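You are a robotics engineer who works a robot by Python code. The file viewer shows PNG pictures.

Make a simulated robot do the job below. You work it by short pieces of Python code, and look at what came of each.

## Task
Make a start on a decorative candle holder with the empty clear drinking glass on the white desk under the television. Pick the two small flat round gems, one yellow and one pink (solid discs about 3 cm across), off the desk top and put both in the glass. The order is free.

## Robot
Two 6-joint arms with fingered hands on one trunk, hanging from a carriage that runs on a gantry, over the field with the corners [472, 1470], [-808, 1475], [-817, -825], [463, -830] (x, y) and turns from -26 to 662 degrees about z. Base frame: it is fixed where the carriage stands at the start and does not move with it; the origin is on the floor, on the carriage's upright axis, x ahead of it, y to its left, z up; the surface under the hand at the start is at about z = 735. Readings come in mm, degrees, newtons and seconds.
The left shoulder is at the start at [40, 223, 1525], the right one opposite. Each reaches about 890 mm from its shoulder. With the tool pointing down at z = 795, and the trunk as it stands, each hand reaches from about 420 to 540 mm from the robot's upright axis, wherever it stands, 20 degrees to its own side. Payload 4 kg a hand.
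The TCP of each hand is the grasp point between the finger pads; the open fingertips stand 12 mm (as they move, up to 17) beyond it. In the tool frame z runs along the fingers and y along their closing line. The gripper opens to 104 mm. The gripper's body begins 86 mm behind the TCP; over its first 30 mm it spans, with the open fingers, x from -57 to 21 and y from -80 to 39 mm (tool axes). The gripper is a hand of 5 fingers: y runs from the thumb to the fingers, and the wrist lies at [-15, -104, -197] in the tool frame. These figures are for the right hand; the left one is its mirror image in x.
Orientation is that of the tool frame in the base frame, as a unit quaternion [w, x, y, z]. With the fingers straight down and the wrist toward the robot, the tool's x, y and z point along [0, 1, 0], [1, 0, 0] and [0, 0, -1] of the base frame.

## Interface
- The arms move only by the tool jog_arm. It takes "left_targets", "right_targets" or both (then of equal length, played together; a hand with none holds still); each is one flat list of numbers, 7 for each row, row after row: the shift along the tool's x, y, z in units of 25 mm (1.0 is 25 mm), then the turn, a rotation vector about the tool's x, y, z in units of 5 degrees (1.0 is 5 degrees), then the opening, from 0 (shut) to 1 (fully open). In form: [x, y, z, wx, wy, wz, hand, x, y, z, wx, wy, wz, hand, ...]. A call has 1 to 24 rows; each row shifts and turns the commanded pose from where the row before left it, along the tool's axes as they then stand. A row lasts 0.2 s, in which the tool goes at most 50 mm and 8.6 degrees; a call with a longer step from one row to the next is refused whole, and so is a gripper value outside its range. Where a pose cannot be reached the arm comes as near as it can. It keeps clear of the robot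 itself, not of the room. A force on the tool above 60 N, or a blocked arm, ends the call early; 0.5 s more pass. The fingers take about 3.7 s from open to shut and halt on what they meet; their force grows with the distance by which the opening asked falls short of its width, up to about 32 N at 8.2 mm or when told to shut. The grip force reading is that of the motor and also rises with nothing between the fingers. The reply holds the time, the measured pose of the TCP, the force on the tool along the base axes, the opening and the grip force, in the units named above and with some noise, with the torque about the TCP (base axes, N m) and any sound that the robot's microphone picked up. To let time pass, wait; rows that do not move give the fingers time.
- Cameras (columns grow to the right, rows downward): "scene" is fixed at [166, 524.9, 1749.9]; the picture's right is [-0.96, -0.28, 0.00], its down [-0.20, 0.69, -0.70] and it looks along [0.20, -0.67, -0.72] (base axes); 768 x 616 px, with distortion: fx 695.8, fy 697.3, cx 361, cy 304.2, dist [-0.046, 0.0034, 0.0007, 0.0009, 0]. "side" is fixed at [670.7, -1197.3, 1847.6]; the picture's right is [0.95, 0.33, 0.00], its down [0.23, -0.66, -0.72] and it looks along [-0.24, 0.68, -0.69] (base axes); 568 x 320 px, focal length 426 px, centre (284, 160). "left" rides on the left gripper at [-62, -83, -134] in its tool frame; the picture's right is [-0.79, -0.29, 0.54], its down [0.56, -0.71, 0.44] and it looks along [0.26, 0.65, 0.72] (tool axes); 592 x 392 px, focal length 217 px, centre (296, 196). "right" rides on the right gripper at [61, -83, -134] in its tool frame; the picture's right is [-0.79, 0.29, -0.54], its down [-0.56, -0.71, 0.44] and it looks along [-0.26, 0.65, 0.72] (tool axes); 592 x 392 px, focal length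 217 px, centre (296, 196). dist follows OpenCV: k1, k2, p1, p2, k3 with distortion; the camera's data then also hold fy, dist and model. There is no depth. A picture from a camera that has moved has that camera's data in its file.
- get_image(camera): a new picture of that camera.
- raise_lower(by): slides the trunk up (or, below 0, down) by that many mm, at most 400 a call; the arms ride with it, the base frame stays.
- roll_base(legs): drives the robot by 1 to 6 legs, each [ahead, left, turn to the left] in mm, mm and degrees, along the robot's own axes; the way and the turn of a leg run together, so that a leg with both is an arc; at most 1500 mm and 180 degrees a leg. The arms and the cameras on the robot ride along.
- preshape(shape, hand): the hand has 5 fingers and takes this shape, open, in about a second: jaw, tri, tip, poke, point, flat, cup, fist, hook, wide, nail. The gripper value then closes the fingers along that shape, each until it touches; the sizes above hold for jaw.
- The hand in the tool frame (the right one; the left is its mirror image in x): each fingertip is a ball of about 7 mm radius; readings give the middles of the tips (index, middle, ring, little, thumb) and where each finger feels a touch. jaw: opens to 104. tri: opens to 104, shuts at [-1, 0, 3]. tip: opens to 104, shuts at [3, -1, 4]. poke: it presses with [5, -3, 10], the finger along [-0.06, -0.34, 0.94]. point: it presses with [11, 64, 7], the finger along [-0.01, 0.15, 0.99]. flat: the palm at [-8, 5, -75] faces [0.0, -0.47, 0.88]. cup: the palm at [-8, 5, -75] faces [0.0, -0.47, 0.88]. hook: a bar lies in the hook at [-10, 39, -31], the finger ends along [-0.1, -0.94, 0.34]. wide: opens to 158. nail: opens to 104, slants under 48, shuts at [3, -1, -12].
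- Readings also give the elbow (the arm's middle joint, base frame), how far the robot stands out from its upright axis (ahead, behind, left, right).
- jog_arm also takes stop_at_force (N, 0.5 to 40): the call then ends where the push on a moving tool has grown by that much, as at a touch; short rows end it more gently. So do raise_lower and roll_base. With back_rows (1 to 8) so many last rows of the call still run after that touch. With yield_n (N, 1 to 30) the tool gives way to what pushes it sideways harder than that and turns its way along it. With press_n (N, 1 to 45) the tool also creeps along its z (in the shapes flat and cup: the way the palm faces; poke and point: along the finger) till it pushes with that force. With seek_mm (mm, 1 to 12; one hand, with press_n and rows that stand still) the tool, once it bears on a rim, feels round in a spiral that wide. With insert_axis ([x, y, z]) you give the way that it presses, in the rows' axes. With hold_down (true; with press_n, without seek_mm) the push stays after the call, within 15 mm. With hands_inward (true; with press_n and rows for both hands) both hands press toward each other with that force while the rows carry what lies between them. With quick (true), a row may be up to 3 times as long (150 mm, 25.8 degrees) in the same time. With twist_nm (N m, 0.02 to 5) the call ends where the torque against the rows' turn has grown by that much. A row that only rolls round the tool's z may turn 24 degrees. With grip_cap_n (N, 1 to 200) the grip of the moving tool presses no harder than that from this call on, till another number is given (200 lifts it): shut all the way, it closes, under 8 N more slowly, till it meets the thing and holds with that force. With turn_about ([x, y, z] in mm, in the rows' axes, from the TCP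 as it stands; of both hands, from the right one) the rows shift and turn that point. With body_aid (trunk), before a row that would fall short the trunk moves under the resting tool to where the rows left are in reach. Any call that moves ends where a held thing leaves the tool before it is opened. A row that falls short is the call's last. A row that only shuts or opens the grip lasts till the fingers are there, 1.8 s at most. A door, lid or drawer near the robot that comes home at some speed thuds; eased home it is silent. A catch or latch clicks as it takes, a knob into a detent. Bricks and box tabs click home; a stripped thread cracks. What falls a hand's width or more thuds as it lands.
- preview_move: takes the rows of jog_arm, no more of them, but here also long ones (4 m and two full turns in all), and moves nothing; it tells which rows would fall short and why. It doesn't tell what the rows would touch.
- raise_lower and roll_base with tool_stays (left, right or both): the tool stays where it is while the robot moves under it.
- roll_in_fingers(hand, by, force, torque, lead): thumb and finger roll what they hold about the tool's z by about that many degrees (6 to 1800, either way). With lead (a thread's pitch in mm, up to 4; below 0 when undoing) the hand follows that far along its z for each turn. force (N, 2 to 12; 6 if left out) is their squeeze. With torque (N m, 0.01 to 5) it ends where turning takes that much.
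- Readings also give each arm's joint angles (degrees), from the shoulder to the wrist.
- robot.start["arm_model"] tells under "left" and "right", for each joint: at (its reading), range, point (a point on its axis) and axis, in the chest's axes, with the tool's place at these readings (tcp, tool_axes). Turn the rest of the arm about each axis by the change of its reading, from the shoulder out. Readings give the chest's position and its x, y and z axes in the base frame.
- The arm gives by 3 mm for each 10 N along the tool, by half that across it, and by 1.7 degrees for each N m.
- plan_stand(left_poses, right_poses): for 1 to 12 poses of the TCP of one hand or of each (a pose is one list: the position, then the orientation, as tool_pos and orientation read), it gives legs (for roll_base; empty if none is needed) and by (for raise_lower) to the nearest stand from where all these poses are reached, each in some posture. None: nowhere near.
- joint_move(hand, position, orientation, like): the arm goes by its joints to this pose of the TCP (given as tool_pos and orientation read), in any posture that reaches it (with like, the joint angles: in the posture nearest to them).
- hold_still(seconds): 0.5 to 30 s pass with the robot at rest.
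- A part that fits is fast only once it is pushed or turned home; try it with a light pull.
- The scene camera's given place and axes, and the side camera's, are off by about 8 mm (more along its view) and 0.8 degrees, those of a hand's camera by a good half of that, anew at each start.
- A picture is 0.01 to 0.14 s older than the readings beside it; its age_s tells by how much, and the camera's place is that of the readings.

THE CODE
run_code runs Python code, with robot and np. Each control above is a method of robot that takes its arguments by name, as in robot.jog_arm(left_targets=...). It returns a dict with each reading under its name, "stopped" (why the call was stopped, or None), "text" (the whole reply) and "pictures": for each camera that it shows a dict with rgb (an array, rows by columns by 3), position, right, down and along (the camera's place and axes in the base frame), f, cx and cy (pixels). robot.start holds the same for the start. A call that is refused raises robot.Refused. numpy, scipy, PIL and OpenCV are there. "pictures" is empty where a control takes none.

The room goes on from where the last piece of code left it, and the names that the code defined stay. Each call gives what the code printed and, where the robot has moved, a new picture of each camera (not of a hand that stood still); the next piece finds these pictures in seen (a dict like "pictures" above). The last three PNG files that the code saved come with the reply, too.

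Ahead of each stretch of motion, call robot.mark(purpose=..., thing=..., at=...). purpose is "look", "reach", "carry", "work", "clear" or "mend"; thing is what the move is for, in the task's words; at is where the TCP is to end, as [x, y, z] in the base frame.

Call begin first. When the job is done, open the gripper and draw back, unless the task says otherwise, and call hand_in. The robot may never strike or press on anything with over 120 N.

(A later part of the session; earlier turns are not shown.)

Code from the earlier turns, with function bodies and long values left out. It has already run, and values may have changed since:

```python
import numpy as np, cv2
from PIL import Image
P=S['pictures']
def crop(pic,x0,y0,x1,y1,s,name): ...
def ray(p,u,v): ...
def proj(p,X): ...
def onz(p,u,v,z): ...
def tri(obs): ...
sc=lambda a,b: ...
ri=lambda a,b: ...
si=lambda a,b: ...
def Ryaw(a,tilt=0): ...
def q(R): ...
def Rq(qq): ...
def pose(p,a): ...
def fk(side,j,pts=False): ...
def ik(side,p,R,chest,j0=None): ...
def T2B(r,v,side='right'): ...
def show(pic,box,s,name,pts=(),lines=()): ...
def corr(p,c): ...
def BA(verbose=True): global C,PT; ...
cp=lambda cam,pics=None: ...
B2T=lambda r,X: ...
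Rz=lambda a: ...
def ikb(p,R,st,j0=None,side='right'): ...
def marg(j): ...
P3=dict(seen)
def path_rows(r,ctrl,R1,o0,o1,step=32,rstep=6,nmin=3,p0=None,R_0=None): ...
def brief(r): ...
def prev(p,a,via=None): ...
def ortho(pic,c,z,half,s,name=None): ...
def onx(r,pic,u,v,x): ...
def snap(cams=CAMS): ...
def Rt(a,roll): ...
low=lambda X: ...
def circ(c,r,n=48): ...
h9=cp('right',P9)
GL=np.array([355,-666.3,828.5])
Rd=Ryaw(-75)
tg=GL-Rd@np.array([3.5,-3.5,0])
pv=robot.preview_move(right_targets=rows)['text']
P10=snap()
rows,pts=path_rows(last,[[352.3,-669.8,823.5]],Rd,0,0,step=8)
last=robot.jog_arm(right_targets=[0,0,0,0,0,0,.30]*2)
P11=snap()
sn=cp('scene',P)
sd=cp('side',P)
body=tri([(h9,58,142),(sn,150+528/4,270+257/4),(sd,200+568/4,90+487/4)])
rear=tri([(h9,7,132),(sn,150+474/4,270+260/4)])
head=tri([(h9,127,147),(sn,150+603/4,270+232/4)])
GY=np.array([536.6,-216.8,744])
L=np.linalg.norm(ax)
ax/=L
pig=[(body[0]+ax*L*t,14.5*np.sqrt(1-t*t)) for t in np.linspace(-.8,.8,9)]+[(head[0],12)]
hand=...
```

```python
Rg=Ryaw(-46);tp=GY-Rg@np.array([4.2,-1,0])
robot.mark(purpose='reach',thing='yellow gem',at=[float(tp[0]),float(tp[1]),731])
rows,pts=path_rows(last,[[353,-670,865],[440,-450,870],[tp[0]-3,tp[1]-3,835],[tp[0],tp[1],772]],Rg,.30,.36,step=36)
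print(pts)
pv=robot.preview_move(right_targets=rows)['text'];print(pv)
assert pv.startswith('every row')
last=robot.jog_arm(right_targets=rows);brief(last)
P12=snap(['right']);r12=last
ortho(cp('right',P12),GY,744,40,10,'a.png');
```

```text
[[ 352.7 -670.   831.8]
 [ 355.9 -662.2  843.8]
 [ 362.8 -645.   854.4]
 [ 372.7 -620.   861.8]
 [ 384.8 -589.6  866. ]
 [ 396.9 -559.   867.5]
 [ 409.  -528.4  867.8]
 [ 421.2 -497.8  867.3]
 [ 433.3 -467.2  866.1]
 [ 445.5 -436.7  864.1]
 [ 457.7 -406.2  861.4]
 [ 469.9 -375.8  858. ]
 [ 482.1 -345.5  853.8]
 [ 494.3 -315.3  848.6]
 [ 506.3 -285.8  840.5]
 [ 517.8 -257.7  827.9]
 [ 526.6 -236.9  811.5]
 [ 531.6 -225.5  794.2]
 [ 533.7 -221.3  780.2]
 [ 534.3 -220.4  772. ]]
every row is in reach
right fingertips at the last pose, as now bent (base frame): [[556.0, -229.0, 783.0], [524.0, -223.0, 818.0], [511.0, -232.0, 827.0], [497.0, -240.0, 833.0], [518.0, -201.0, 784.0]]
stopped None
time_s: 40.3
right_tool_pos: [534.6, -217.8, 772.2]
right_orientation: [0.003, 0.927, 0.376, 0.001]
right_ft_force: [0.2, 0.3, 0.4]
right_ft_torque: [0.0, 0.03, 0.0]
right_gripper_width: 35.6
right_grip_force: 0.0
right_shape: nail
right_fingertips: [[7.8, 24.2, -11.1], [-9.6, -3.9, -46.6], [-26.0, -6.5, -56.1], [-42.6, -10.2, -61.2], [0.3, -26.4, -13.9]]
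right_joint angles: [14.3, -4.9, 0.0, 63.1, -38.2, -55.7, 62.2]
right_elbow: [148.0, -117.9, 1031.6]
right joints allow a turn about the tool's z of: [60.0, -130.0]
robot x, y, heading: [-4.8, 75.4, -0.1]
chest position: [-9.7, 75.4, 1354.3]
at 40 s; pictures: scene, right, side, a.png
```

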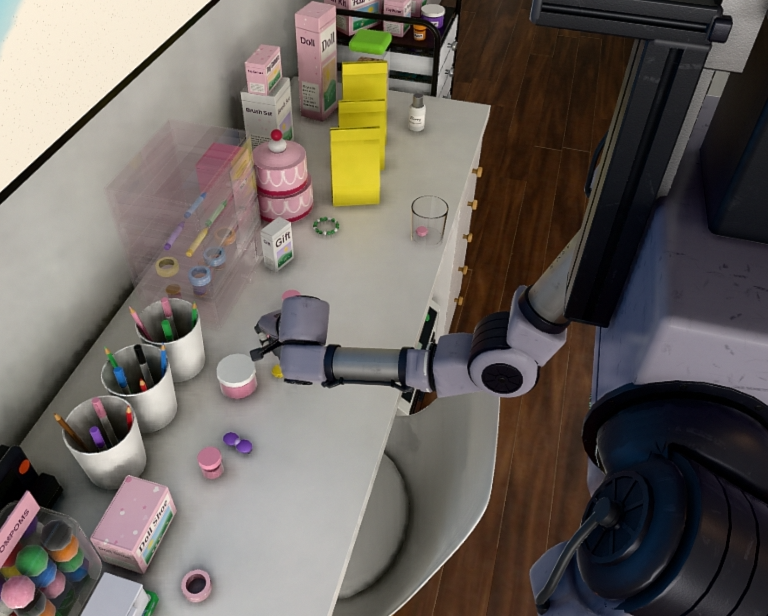

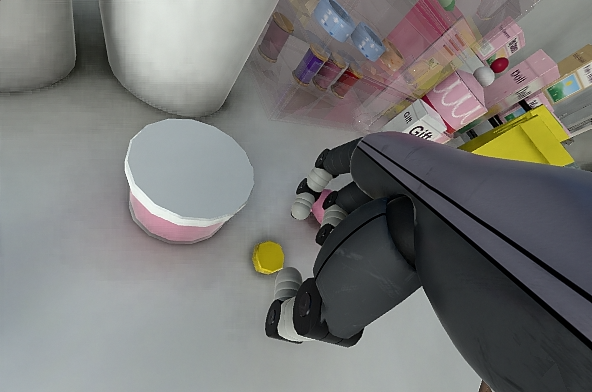

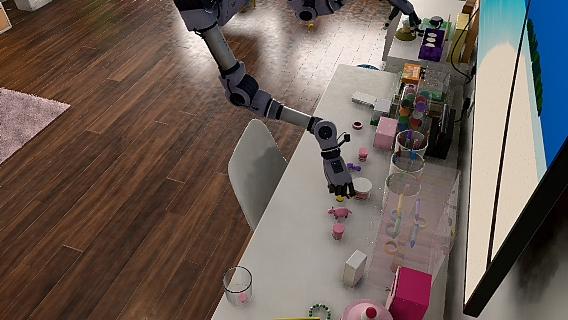

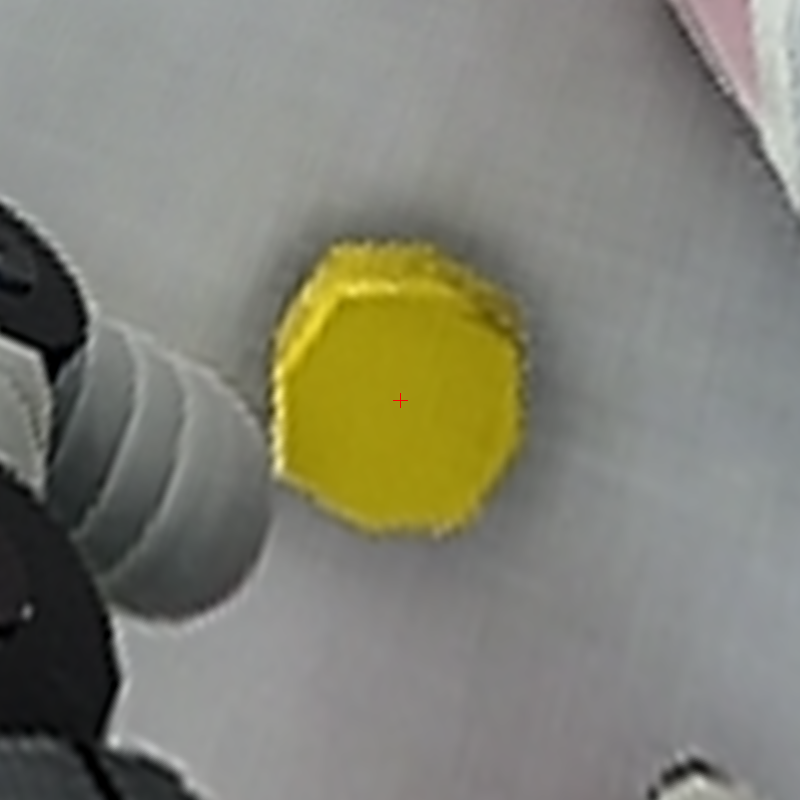

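```python
GY=np.array([536.6,-217.4,744]);Rg=Ryaw(-45,-1);tp=GY-Rg@np.array([4.0,-1.3,0])
rows,pts=path_rows(last,[[tp[0],tp[1],733.5]],Rg,.36,.36,step=10)
last=robot.jog_arm(right_targets=rows,stop_at_force=4);brief(last)
P13=snap(['right'])
tt=[T2B(last,v) for v in last['right_fingertips']];print(tt[0],tt[4])
show(cp('right',P13),(240,160,360,320),6,'a.png',[GY],[[low(tt[0]),low(tt[4])]])
```

```text
stopped None
time_s: 42.3
right_tool_pos: [535.0, -221.6, 730.7]
right_orientation: [0.007, 0.925, 0.379, 0.004]
right_ft_force: [-0.9, 0.0, -0.1]
right_ft_torque: [-0.01, -0.01, 0.01]
right_gripper_width: 35.6
right_grip_force: 0.1
right_shape: nail
right_fingertips: [[7.8, 24.2, -11.1], [-9.6, -3.9, -46.6], [-26.0, -6.5, -56.1], [-42.6, -10.2, -61.2], [0.3, -26.4, -13.9]]
right_joint angles: [16.2, -4.0, 0.0, 51.9, -42.3, -47.7, 69.5]
right_elbow: [157.5, -122.5, 1034.0]
right joints allow a turn about the tool's z of: [50.0, -110.0]
robot x, y, heading: [-4.8, 75.4, -0.1]
chest position: [-9.9, 75.5, 1354.3]
[ 557.4 -233.3  742.2] [ 516.5 -202.4  744.2]
at 42 s; pictures: scene, right, side, a.png
```

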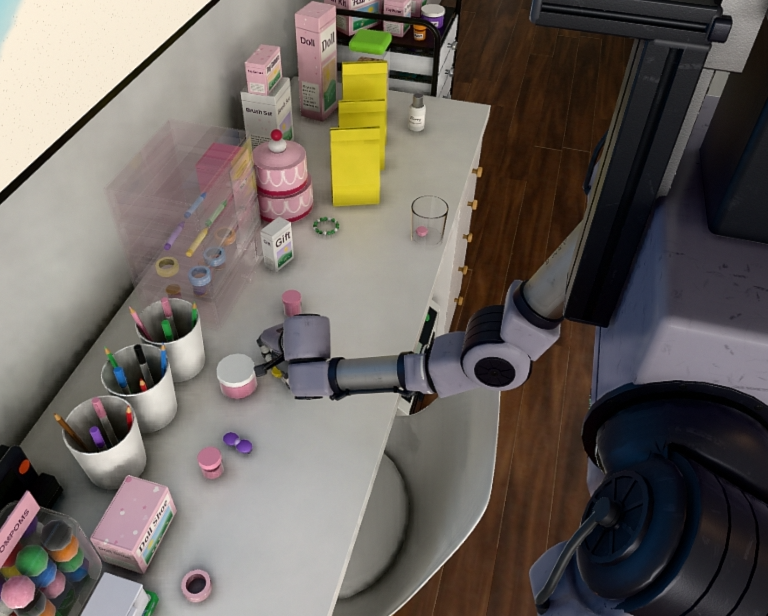

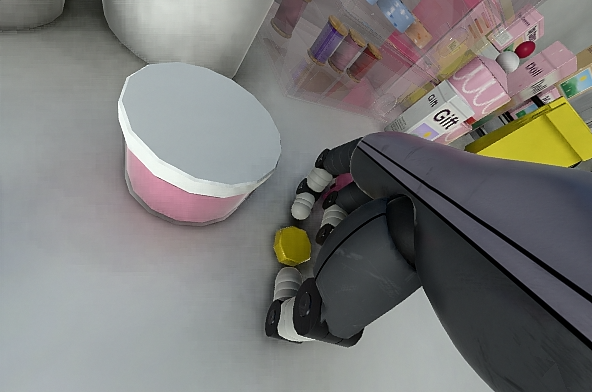

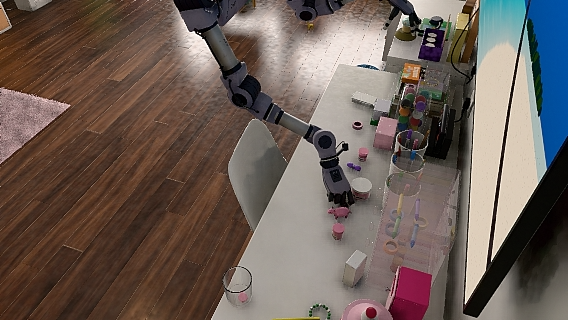

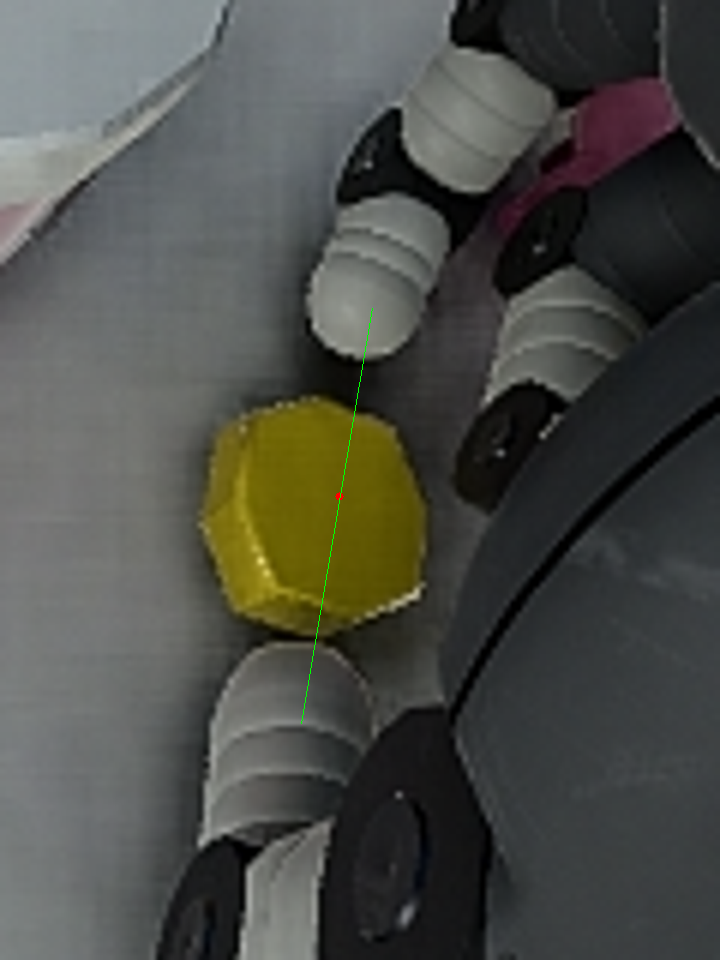

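```python
last=robot.jog_arm(right_targets=[0,0,0,0,0,0,.36]*5,press_n=3);print(last['stopped'],last['right_tool_pos'],last['right_ft_force'],last.get('right_mean force'))
last=robot.jog_arm(right_targets=[0,0,0,0,0,0,0]*2,press_n=3,grip_cap_n=5);brief(last)
tc=last.get('right_touch')
if last['stopped'] is None and last['right_gripper_width']>17 and tc and tc[0] and tc[4]:
    robot.mark(purpose='carry',thing='yellow gem',at=[352,-670,824])
    R=Rq(last['right_orientation']);d=R.T@np.array([0,0,8])/25
    last=robot.jog_arm(right_targets=[float(x) for x in list(d)+[0,0,0,0]]*6);brief(last)
P14=snap(['right']);show(cp('right',P14),(240,160,360,320),6,'a.png')
```

```text
None [534.8, -221.9, 731.3] [1.0, -0.6, 1.7] [0.05, 0.32, 1.62]
stopped None
time_s: 45.4
right_tool_pos: [535.5, -221.4, 730.6]
right_orientation: [0.007, 0.925, 0.379, 0.004]
right_ft_force: [-0.6, 1.2, 4.3]
right_mean force: [-0.36, 0.38, 3.04]
right_ft_torque: [0.09, 0.03, 0.04]
right_gripper_width: 20.4
right_grip_force: 3.9
right_shape: nail
right_fingertips: [[6.8, 14.9, -12.0], [-11.0, -4.2, -52.5], [-25.9, -6.8, -60.8], [-41.9, -10.2, -65.3], [0.2, -19.6, -13.6]]
right_touch: [[5.8, 10.2, -10.3], -, -, -, [4.1, -15.0, -10.9]]
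right_joint angles: [16.3, -3.9, 0.0, 51.4, -42.5, -47.3, 69.9]
right_elbow: [155.8, -122.8, 1035.0]
right joints allow a turn about the tool's z of: [50.0, -110.0]
robot x, y, heading: [-4.8, 75.4, -0.1]
chest position: [-9.7, 75.4, 1354.3]
stopped None
time_s: 47.0
right_tool_pos: [534.8, -219.2, 776.1]
right_orientation: [0.007, 0.925, 0.379, 0.004]
right_ft_force: [0.0, 0.2, 0.1]
right_ft_torque: [-0.03, -0.02, 0.0]
right_gripper_width: 19.4
right_grip_force: 5.1
right_shape: nail
right_fingertips: [[6.4, 14.6, -12.1], [-10.1, -3.2, -57.3], [-27.4, -5.0, -64.9], [-43.1, -8.0, -68.8], [0.1, -20.1, -13.2]]
right_touch: [[5.1, 9.5, -11.0], -, -, -, [1.6, -14.5, -12.5]]
right_joint angles: [13.9, -4.9, 0.0, 64.6, -38.1, -55.7, 61.4]
right_elbow: [142.3, -118.1, 1030.3]
right joints allow a turn about the tool's z of: [70.0, -130.0]
robot x, y, heading: [-4.8, 75.4, -0.1]
chest position: [-9.8, 75.4, 1354.3]
at 47 s; pictures: scene, right, side, a.png
```

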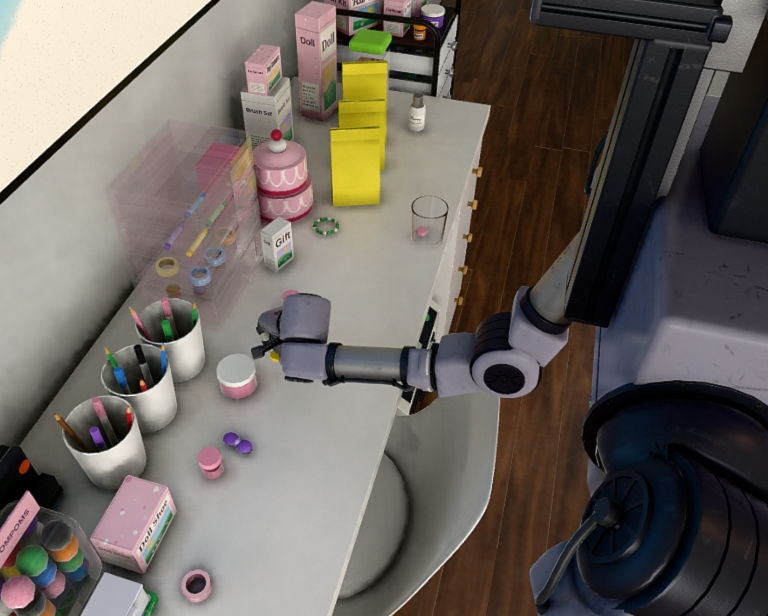

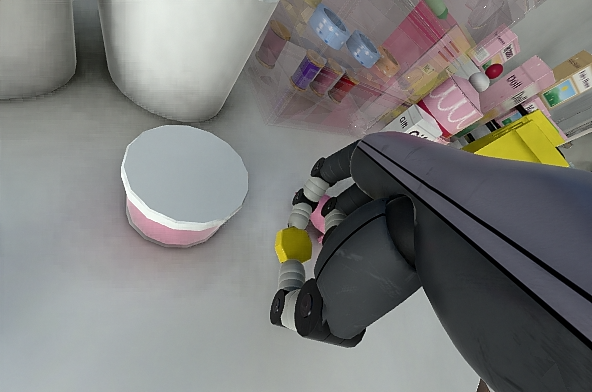

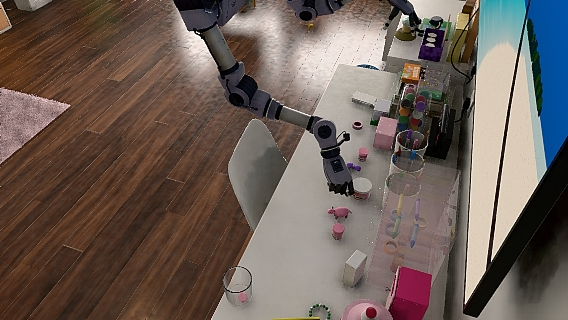

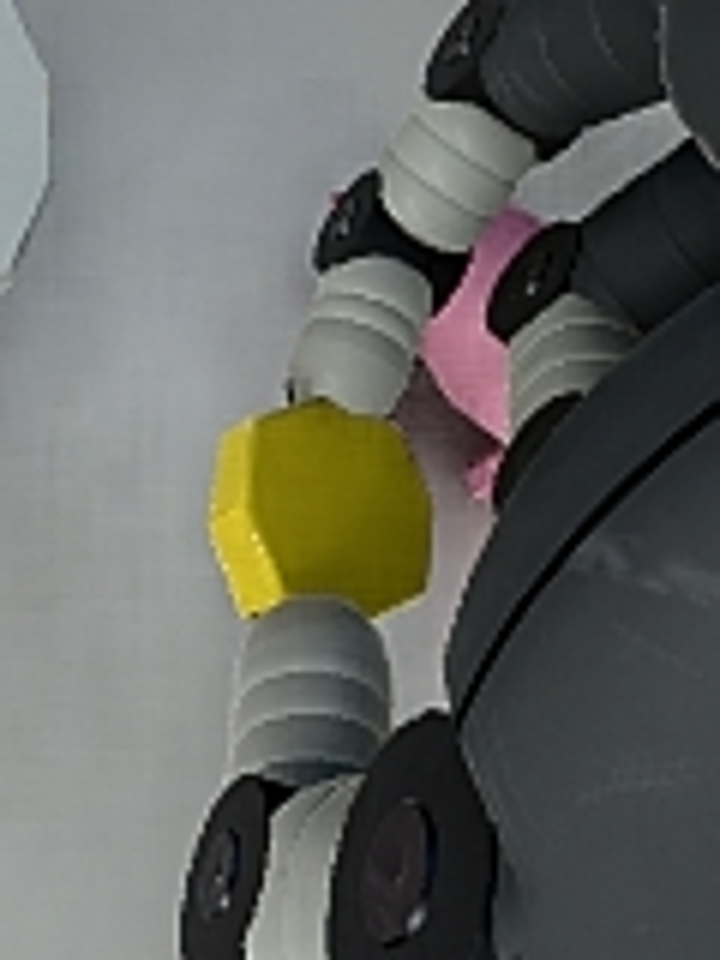

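```python
Rd=Ryaw(-62);tg=GL-Rd@np.array([6,-2.5,0])
robot.mark(purpose='carry',thing='yellow gem',at=[float(tg[0]),float(tg[1]),825])
rows,pts=path_rows(last,[[528,-223,830],[440,-450,865],[tg[0],tg[1],872],[tg[0],tg[1],826]],Rd,0,0,step=34)
print(pts)
pv=robot.preview_move(right_targets=rows)['text'];print(pv)
assert pv.startswith('every row')
last=robot.jog_arm(right_targets=rows);brief(last)
P15=snap()
show(cp('right',P15),(200,150,380,350),5,'a.png',[],[circ(GL,39.5)])
```

```text
[[ 533.6 -220.3  783.6]
 [ 530.7 -224.9  795.9]
 [ 524.9 -236.4  810.5]
 [ 516.3 -256.   824.1]
 [ 505.2 -282.8  835.3]
 [ 494.  -310.9  842.8]
 [ 482.8 -339.5  848. ]
 [ 471.7 -368.2  852.1]
 [ 460.4 -397.   855.9]
 [ 449.1 -425.8  859.2]
 [ 437.7 -454.7  862. ]
 [ 426.3 -483.5  864.4]
 [ 414.8 -512.4  866.3]
 [ 403.2 -541.3  867.8]
 [ 391.6 -570.2  868.7]
 [ 380.  -599.   868. ]
 [ 368.5 -627.7  864.3]
 [ 359.4 -650.2  856.8]
 [ 353.5 -664.7  845.5]
 [ 351.2 -670.5  833.6]
 [ 350.9 -671.3  826. ]]
every row is in reach
right fingertips at the last pose, as now bent (base frame): [[366.0, -683.0, 838.0], [343.0, -677.0, 883.0], [327.0, -683.0, 890.0], [311.0, -688.0, 895.0], [343.0, -657.0, 839.0]]
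stopped None
time_s: 51.7
right_tool_pos: [352.6, -675.2, 824.7]
right_orientation: [0.002, 0.97, 0.245, -0.001]
right_ft_force: [0.4, 0.1, 0.4]
right_ft_torque: [-0.02, -0.02, 0.03]
right_gripper_width: 19.7
right_grip_force: 4.7
right_shape: nail
right_fingertips: [[7.1, 15.3, -11.9], [-10.1, -3.2, -57.3], [-27.4, -5.0, -64.9], [-43.1, -8.0, -68.8], [0.1, -20.1, -13.2]]
right_touch: [[4.5, 9.9, -11.7], -, -, -, [2.3, -13.7, -12.8]]
right_joint angles: [-2.4, 47.8, 0.0, 59.6, 19.4, -42.4, 58.0]
right_elbow: [54.8, -400.1, 1125.0]
right joints allow a turn about the tool's z of: [60.0, -30.0]
robot x, y, heading: [-4.8, 75.4, -0.1]
chest position: [-9.9, 75.3, 1354.3]
at 52 s; pictures: scene, right, side, a.png
```

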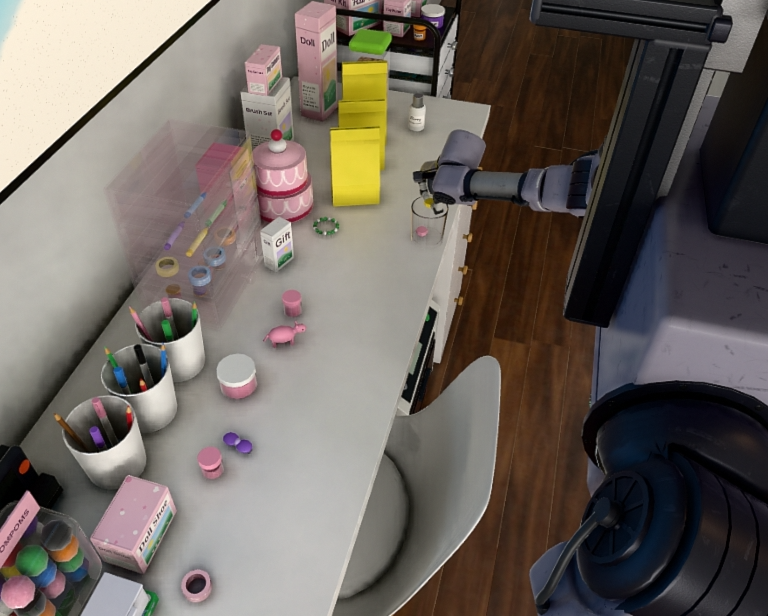

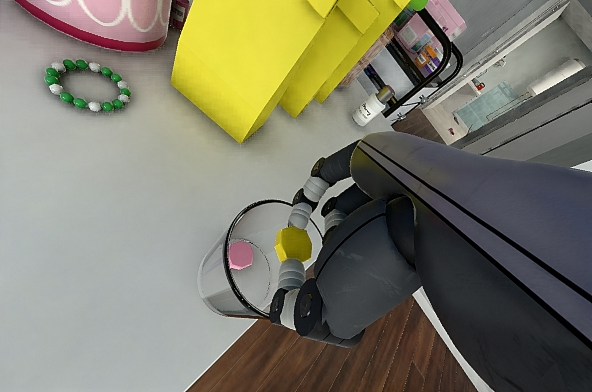

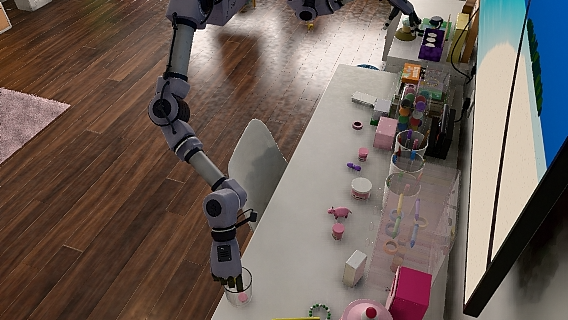

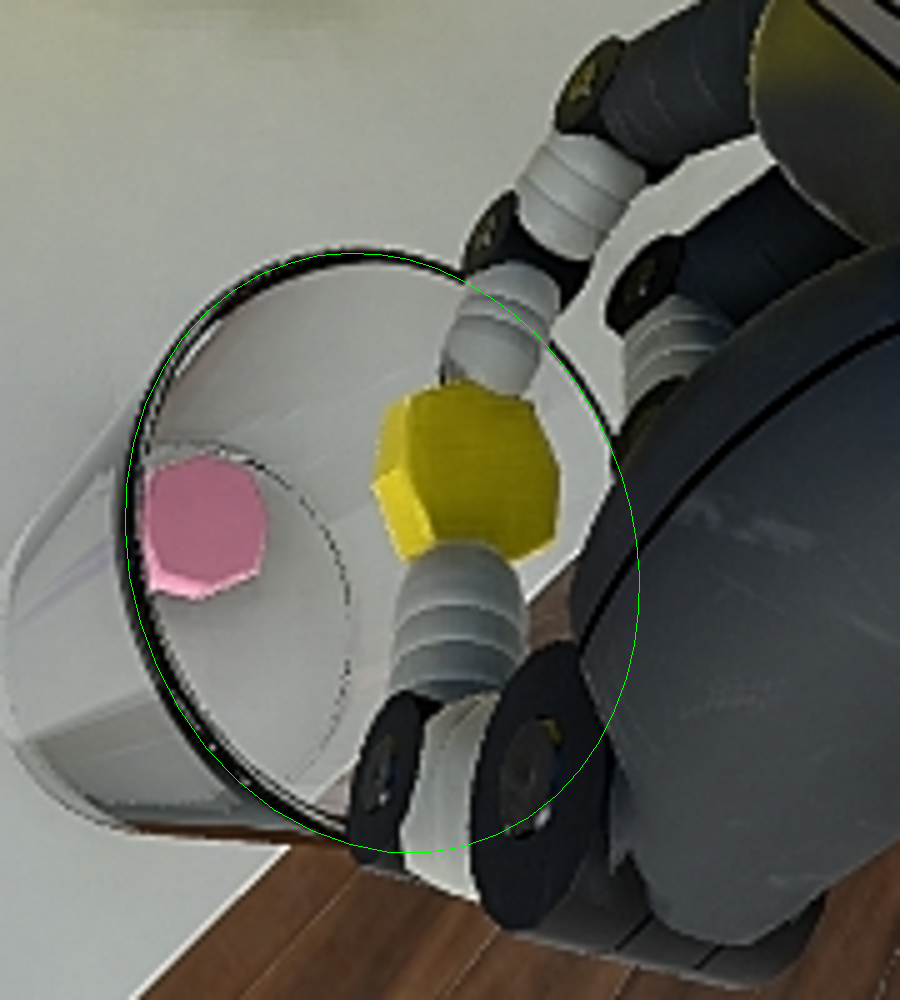

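```python
robot.mark(purpose='clear',thing='yellow gem',at=[360,-580,930])
last=robot.jog_arm(right_targets=[0,0,0,0,0,0,.30]*2);brief(last)
P16=snap()
show(cp('right',P16),(170,150,380,350),5,'a.png')
```

```text
stopped None
time_s: 53.3
right_tool_pos: [352.7, -675.0, 824.6]
right_orientation: [0.002, 0.97, 0.245, -0.002]
right_ft_force: [-1.0, 0.3, 0.3]
right_mean force: [-0.17, -0.03, -0.19]
right_ft_torque: [0.0, 0.01, -0.02]
right_gripper_width: 31.5
right_grip_force: 0.1
right_shape: nail
right_fingertips: [[8.3, 22.7, -11.2], [-10.5, -3.8, -47.8], [-26.6, -6.9, -55.6], [-41.5, -10.3, -61.2], [-0.5, -23.3, -13.3]]
right_joint angles: [-2.4, 47.8, 0.0, 59.6, 19.2, -42.3, 58.1]
right_elbow: [54.8, -400.1, 1125.0]
right joints allow a turn about the tool's z of: [60.0, -30.0]
robot x, y, heading: [-4.8, 75.4, -0.1]
chest position: [-9.9, 75.4, 1354.3]
at 53 s; pictures: scene, right, side, a.png
```

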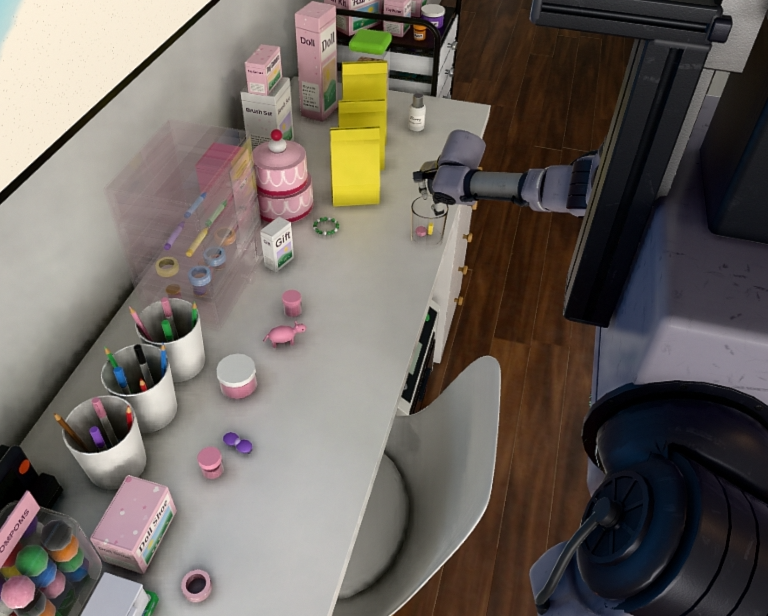

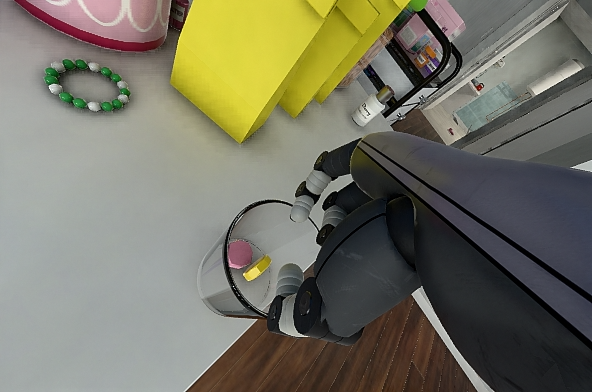

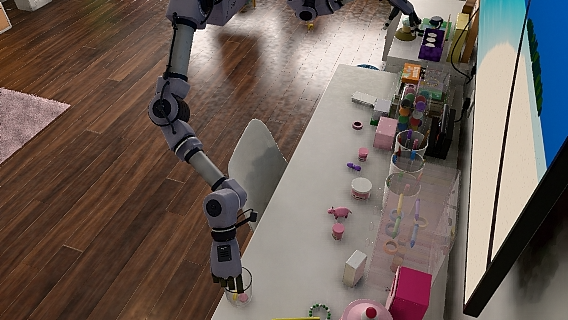

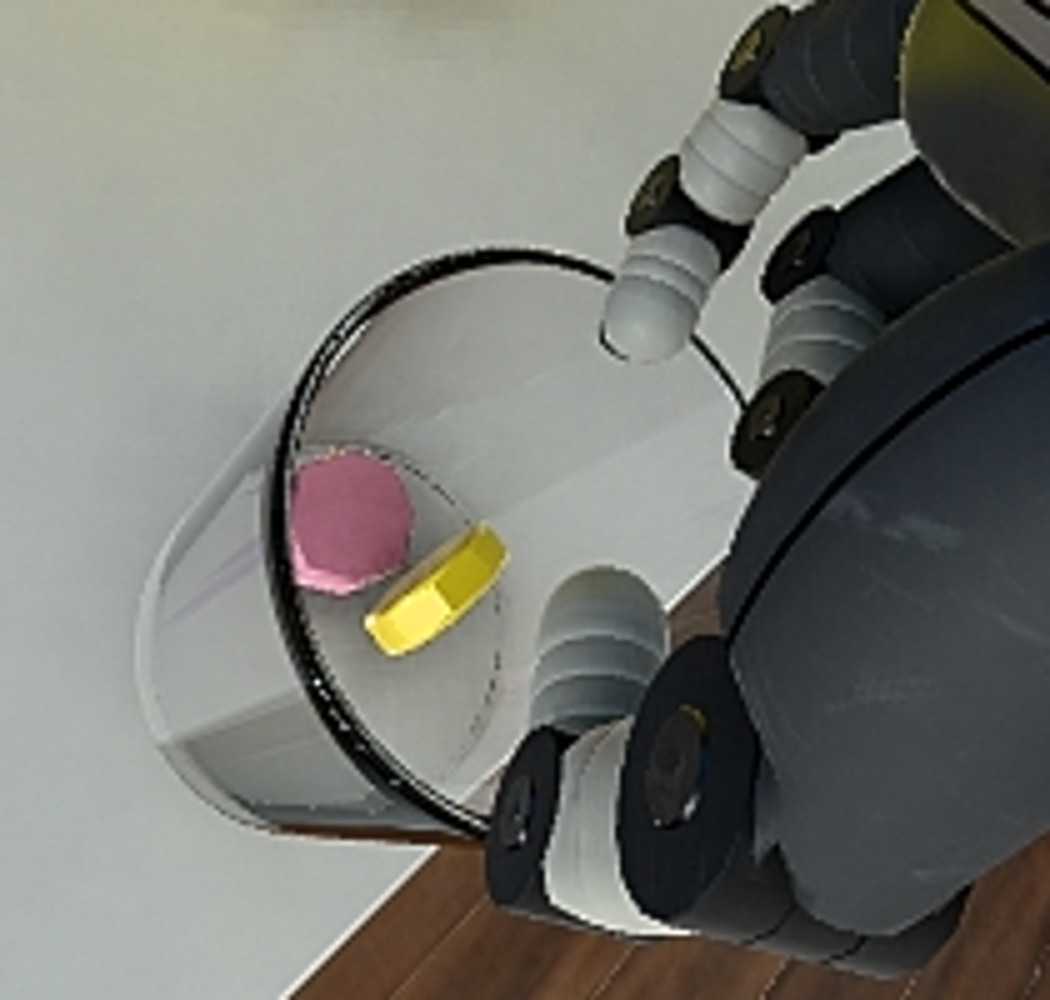

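```python
robot.mark(purpose='clear',thing='drinking glass',at=[360,-520,930])
rows,pts=path_rows(last,[[354,-672,900],[360,-520,930]],Rq(last['right_orientation']),.3,1,step=24)
n=len(rows)//7
for i in range(n): rows[7*i+6]=float(np.clip(.3+.7*(i-1)/(n-2),.3,1))
pv=robot.preview_move(right_targets=rows)['text'];print(pv)
assert pv.startswith('every row')
last=robot.jog_arm(right_targets=rows);brief(last)
PE=snap()
show(cp('scene',PE),(380,170,490,270),8,'a.png')
show(cp('side',PE),(200,245,290,320),10,'b.png',[],[circ(GL,39.5)])
Image.fromarray(np.hstack([P3['scene']['rgb'][200:,:340],PE['scene']['rgb'][200:,:340]])).resize((1360,832),Image.BICUBIC).save('c.png')
```

```text
every row is in reach
right fingertips at the last pose, as now bent (base frame): [[377.0, -536.0, 943.0], [349.0, -521.0, 980.0], [334.0, -526.0, 988.0], [318.0, -531.0, 994.0], [349.0, -500.0, 945.0]]
stopped None
time_s: 56.0
right_tool_pos: [361.3, -519.6, 933.1]
right_orientation: [-0.001, 0.969, 0.246, 0.001]
right_ft_force: [-0.1, -0.1, 0.3]
right_ft_torque: [-0.03, 0.0, -0.01]
right_gripper_width: 76.1
right_grip_force: 0.0
right_shape: nail
right_fingertips: [[10.1, 47.2, 3.7], [-10.7, -3.7, -47.5], [-26.6, -6.9, -55.6], [-41.5, -10.3, -61.2], [0.2, -48.5, 2.7]]
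right_joint angles: [-27.5, 63.5, 0.0, 108.3, 17.5, -68.8, 92.9]
right_elbow: [-9.6, -455.4, 1202.2]
right joints allow a turn about the tool's z of: [60.0, 0.0]
robot x, y, heading: [-4.8, 75.4, -0.1]
chest position: [-9.9, 75.5, 1354.3]
at 57 s; pictures: scene, right, side, a.png, b.png, c.png
```

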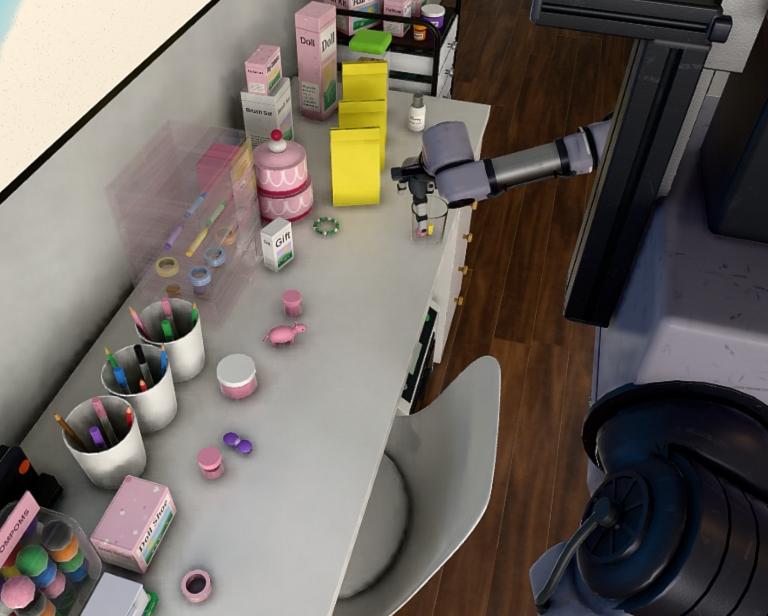

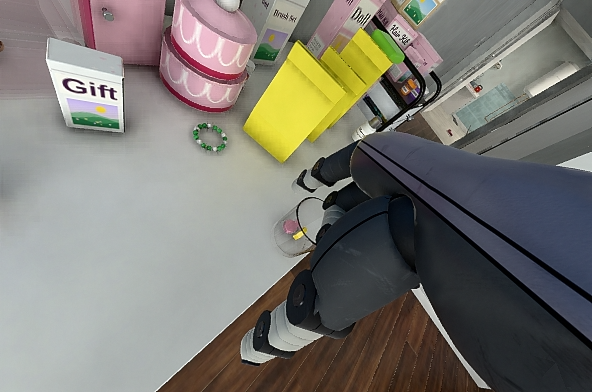

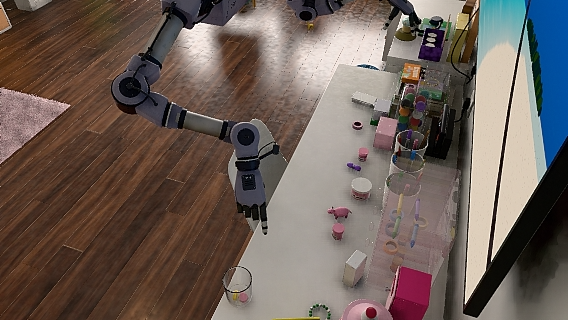

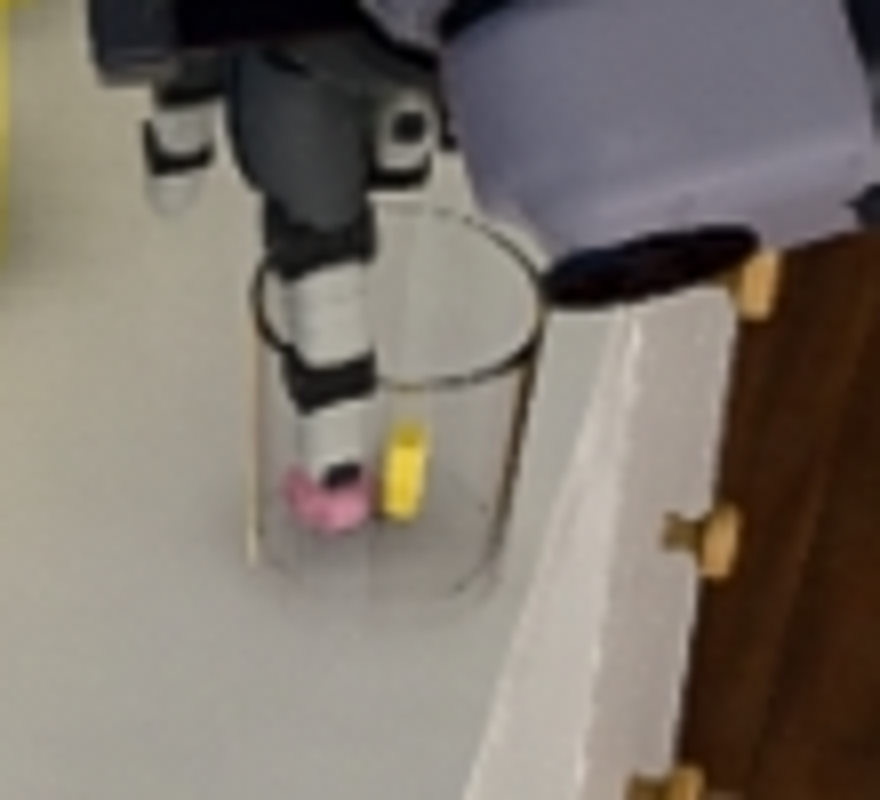

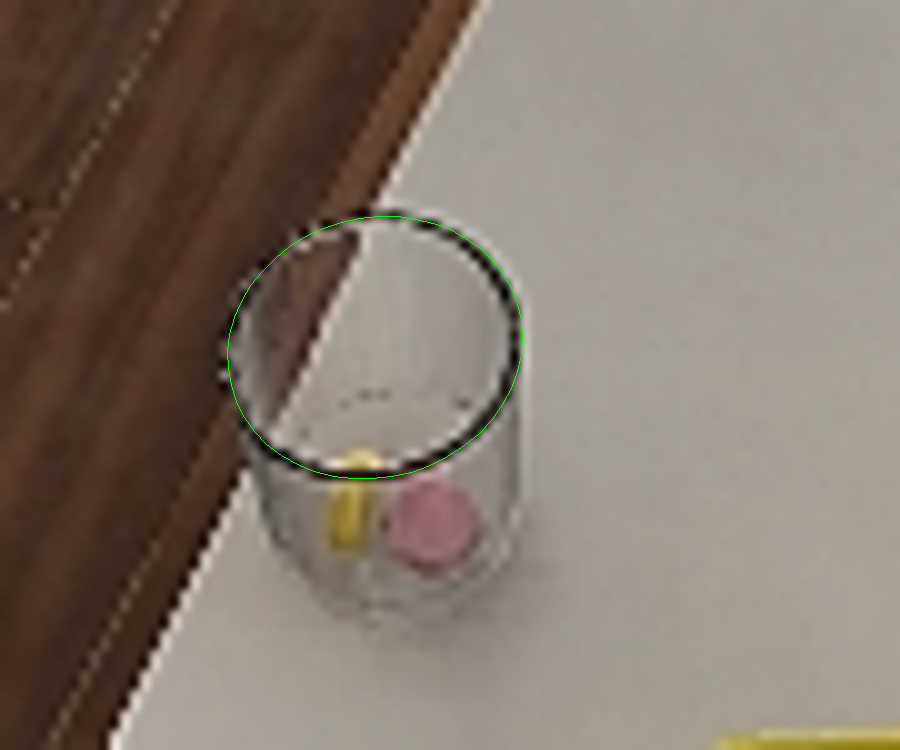

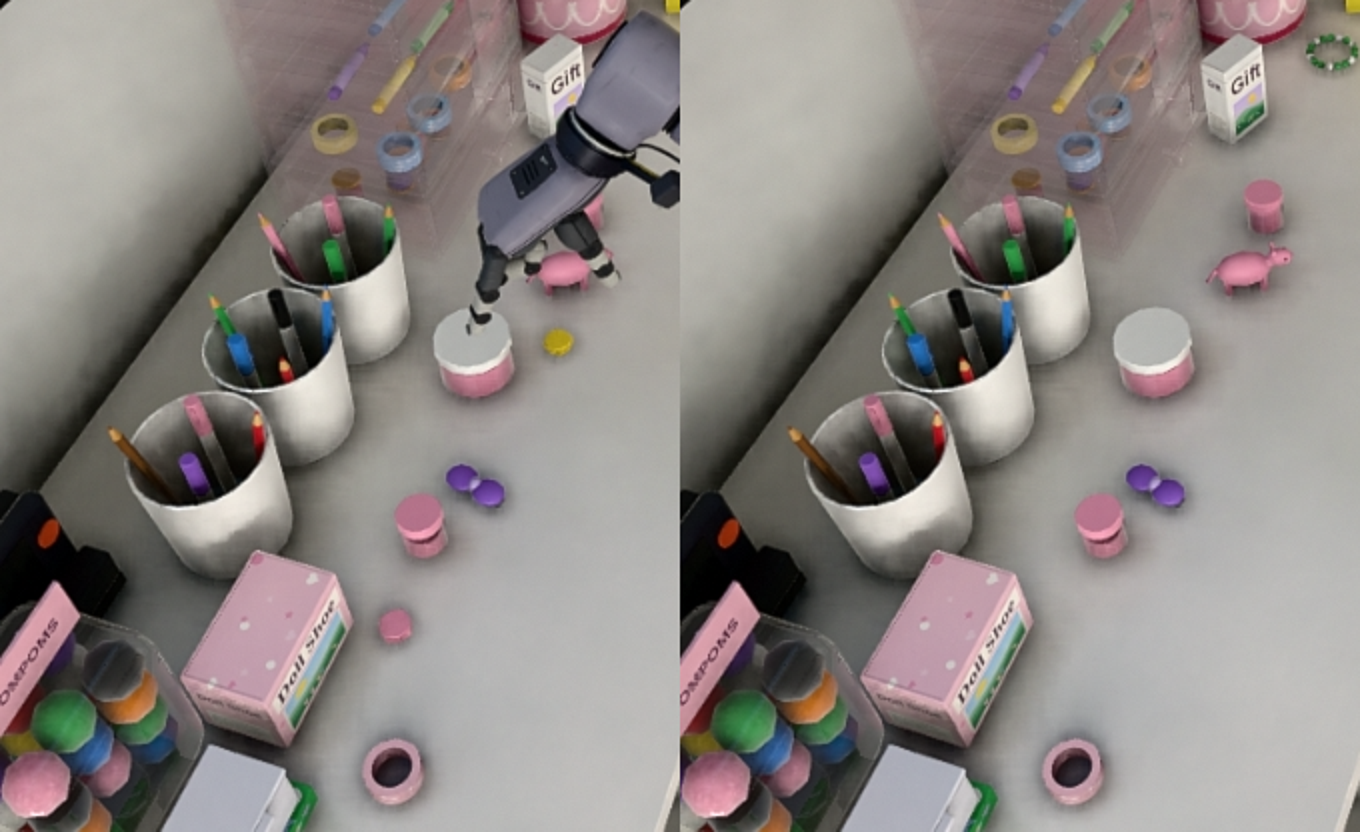

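Request:
hand_in()

```text
Handed in.
```

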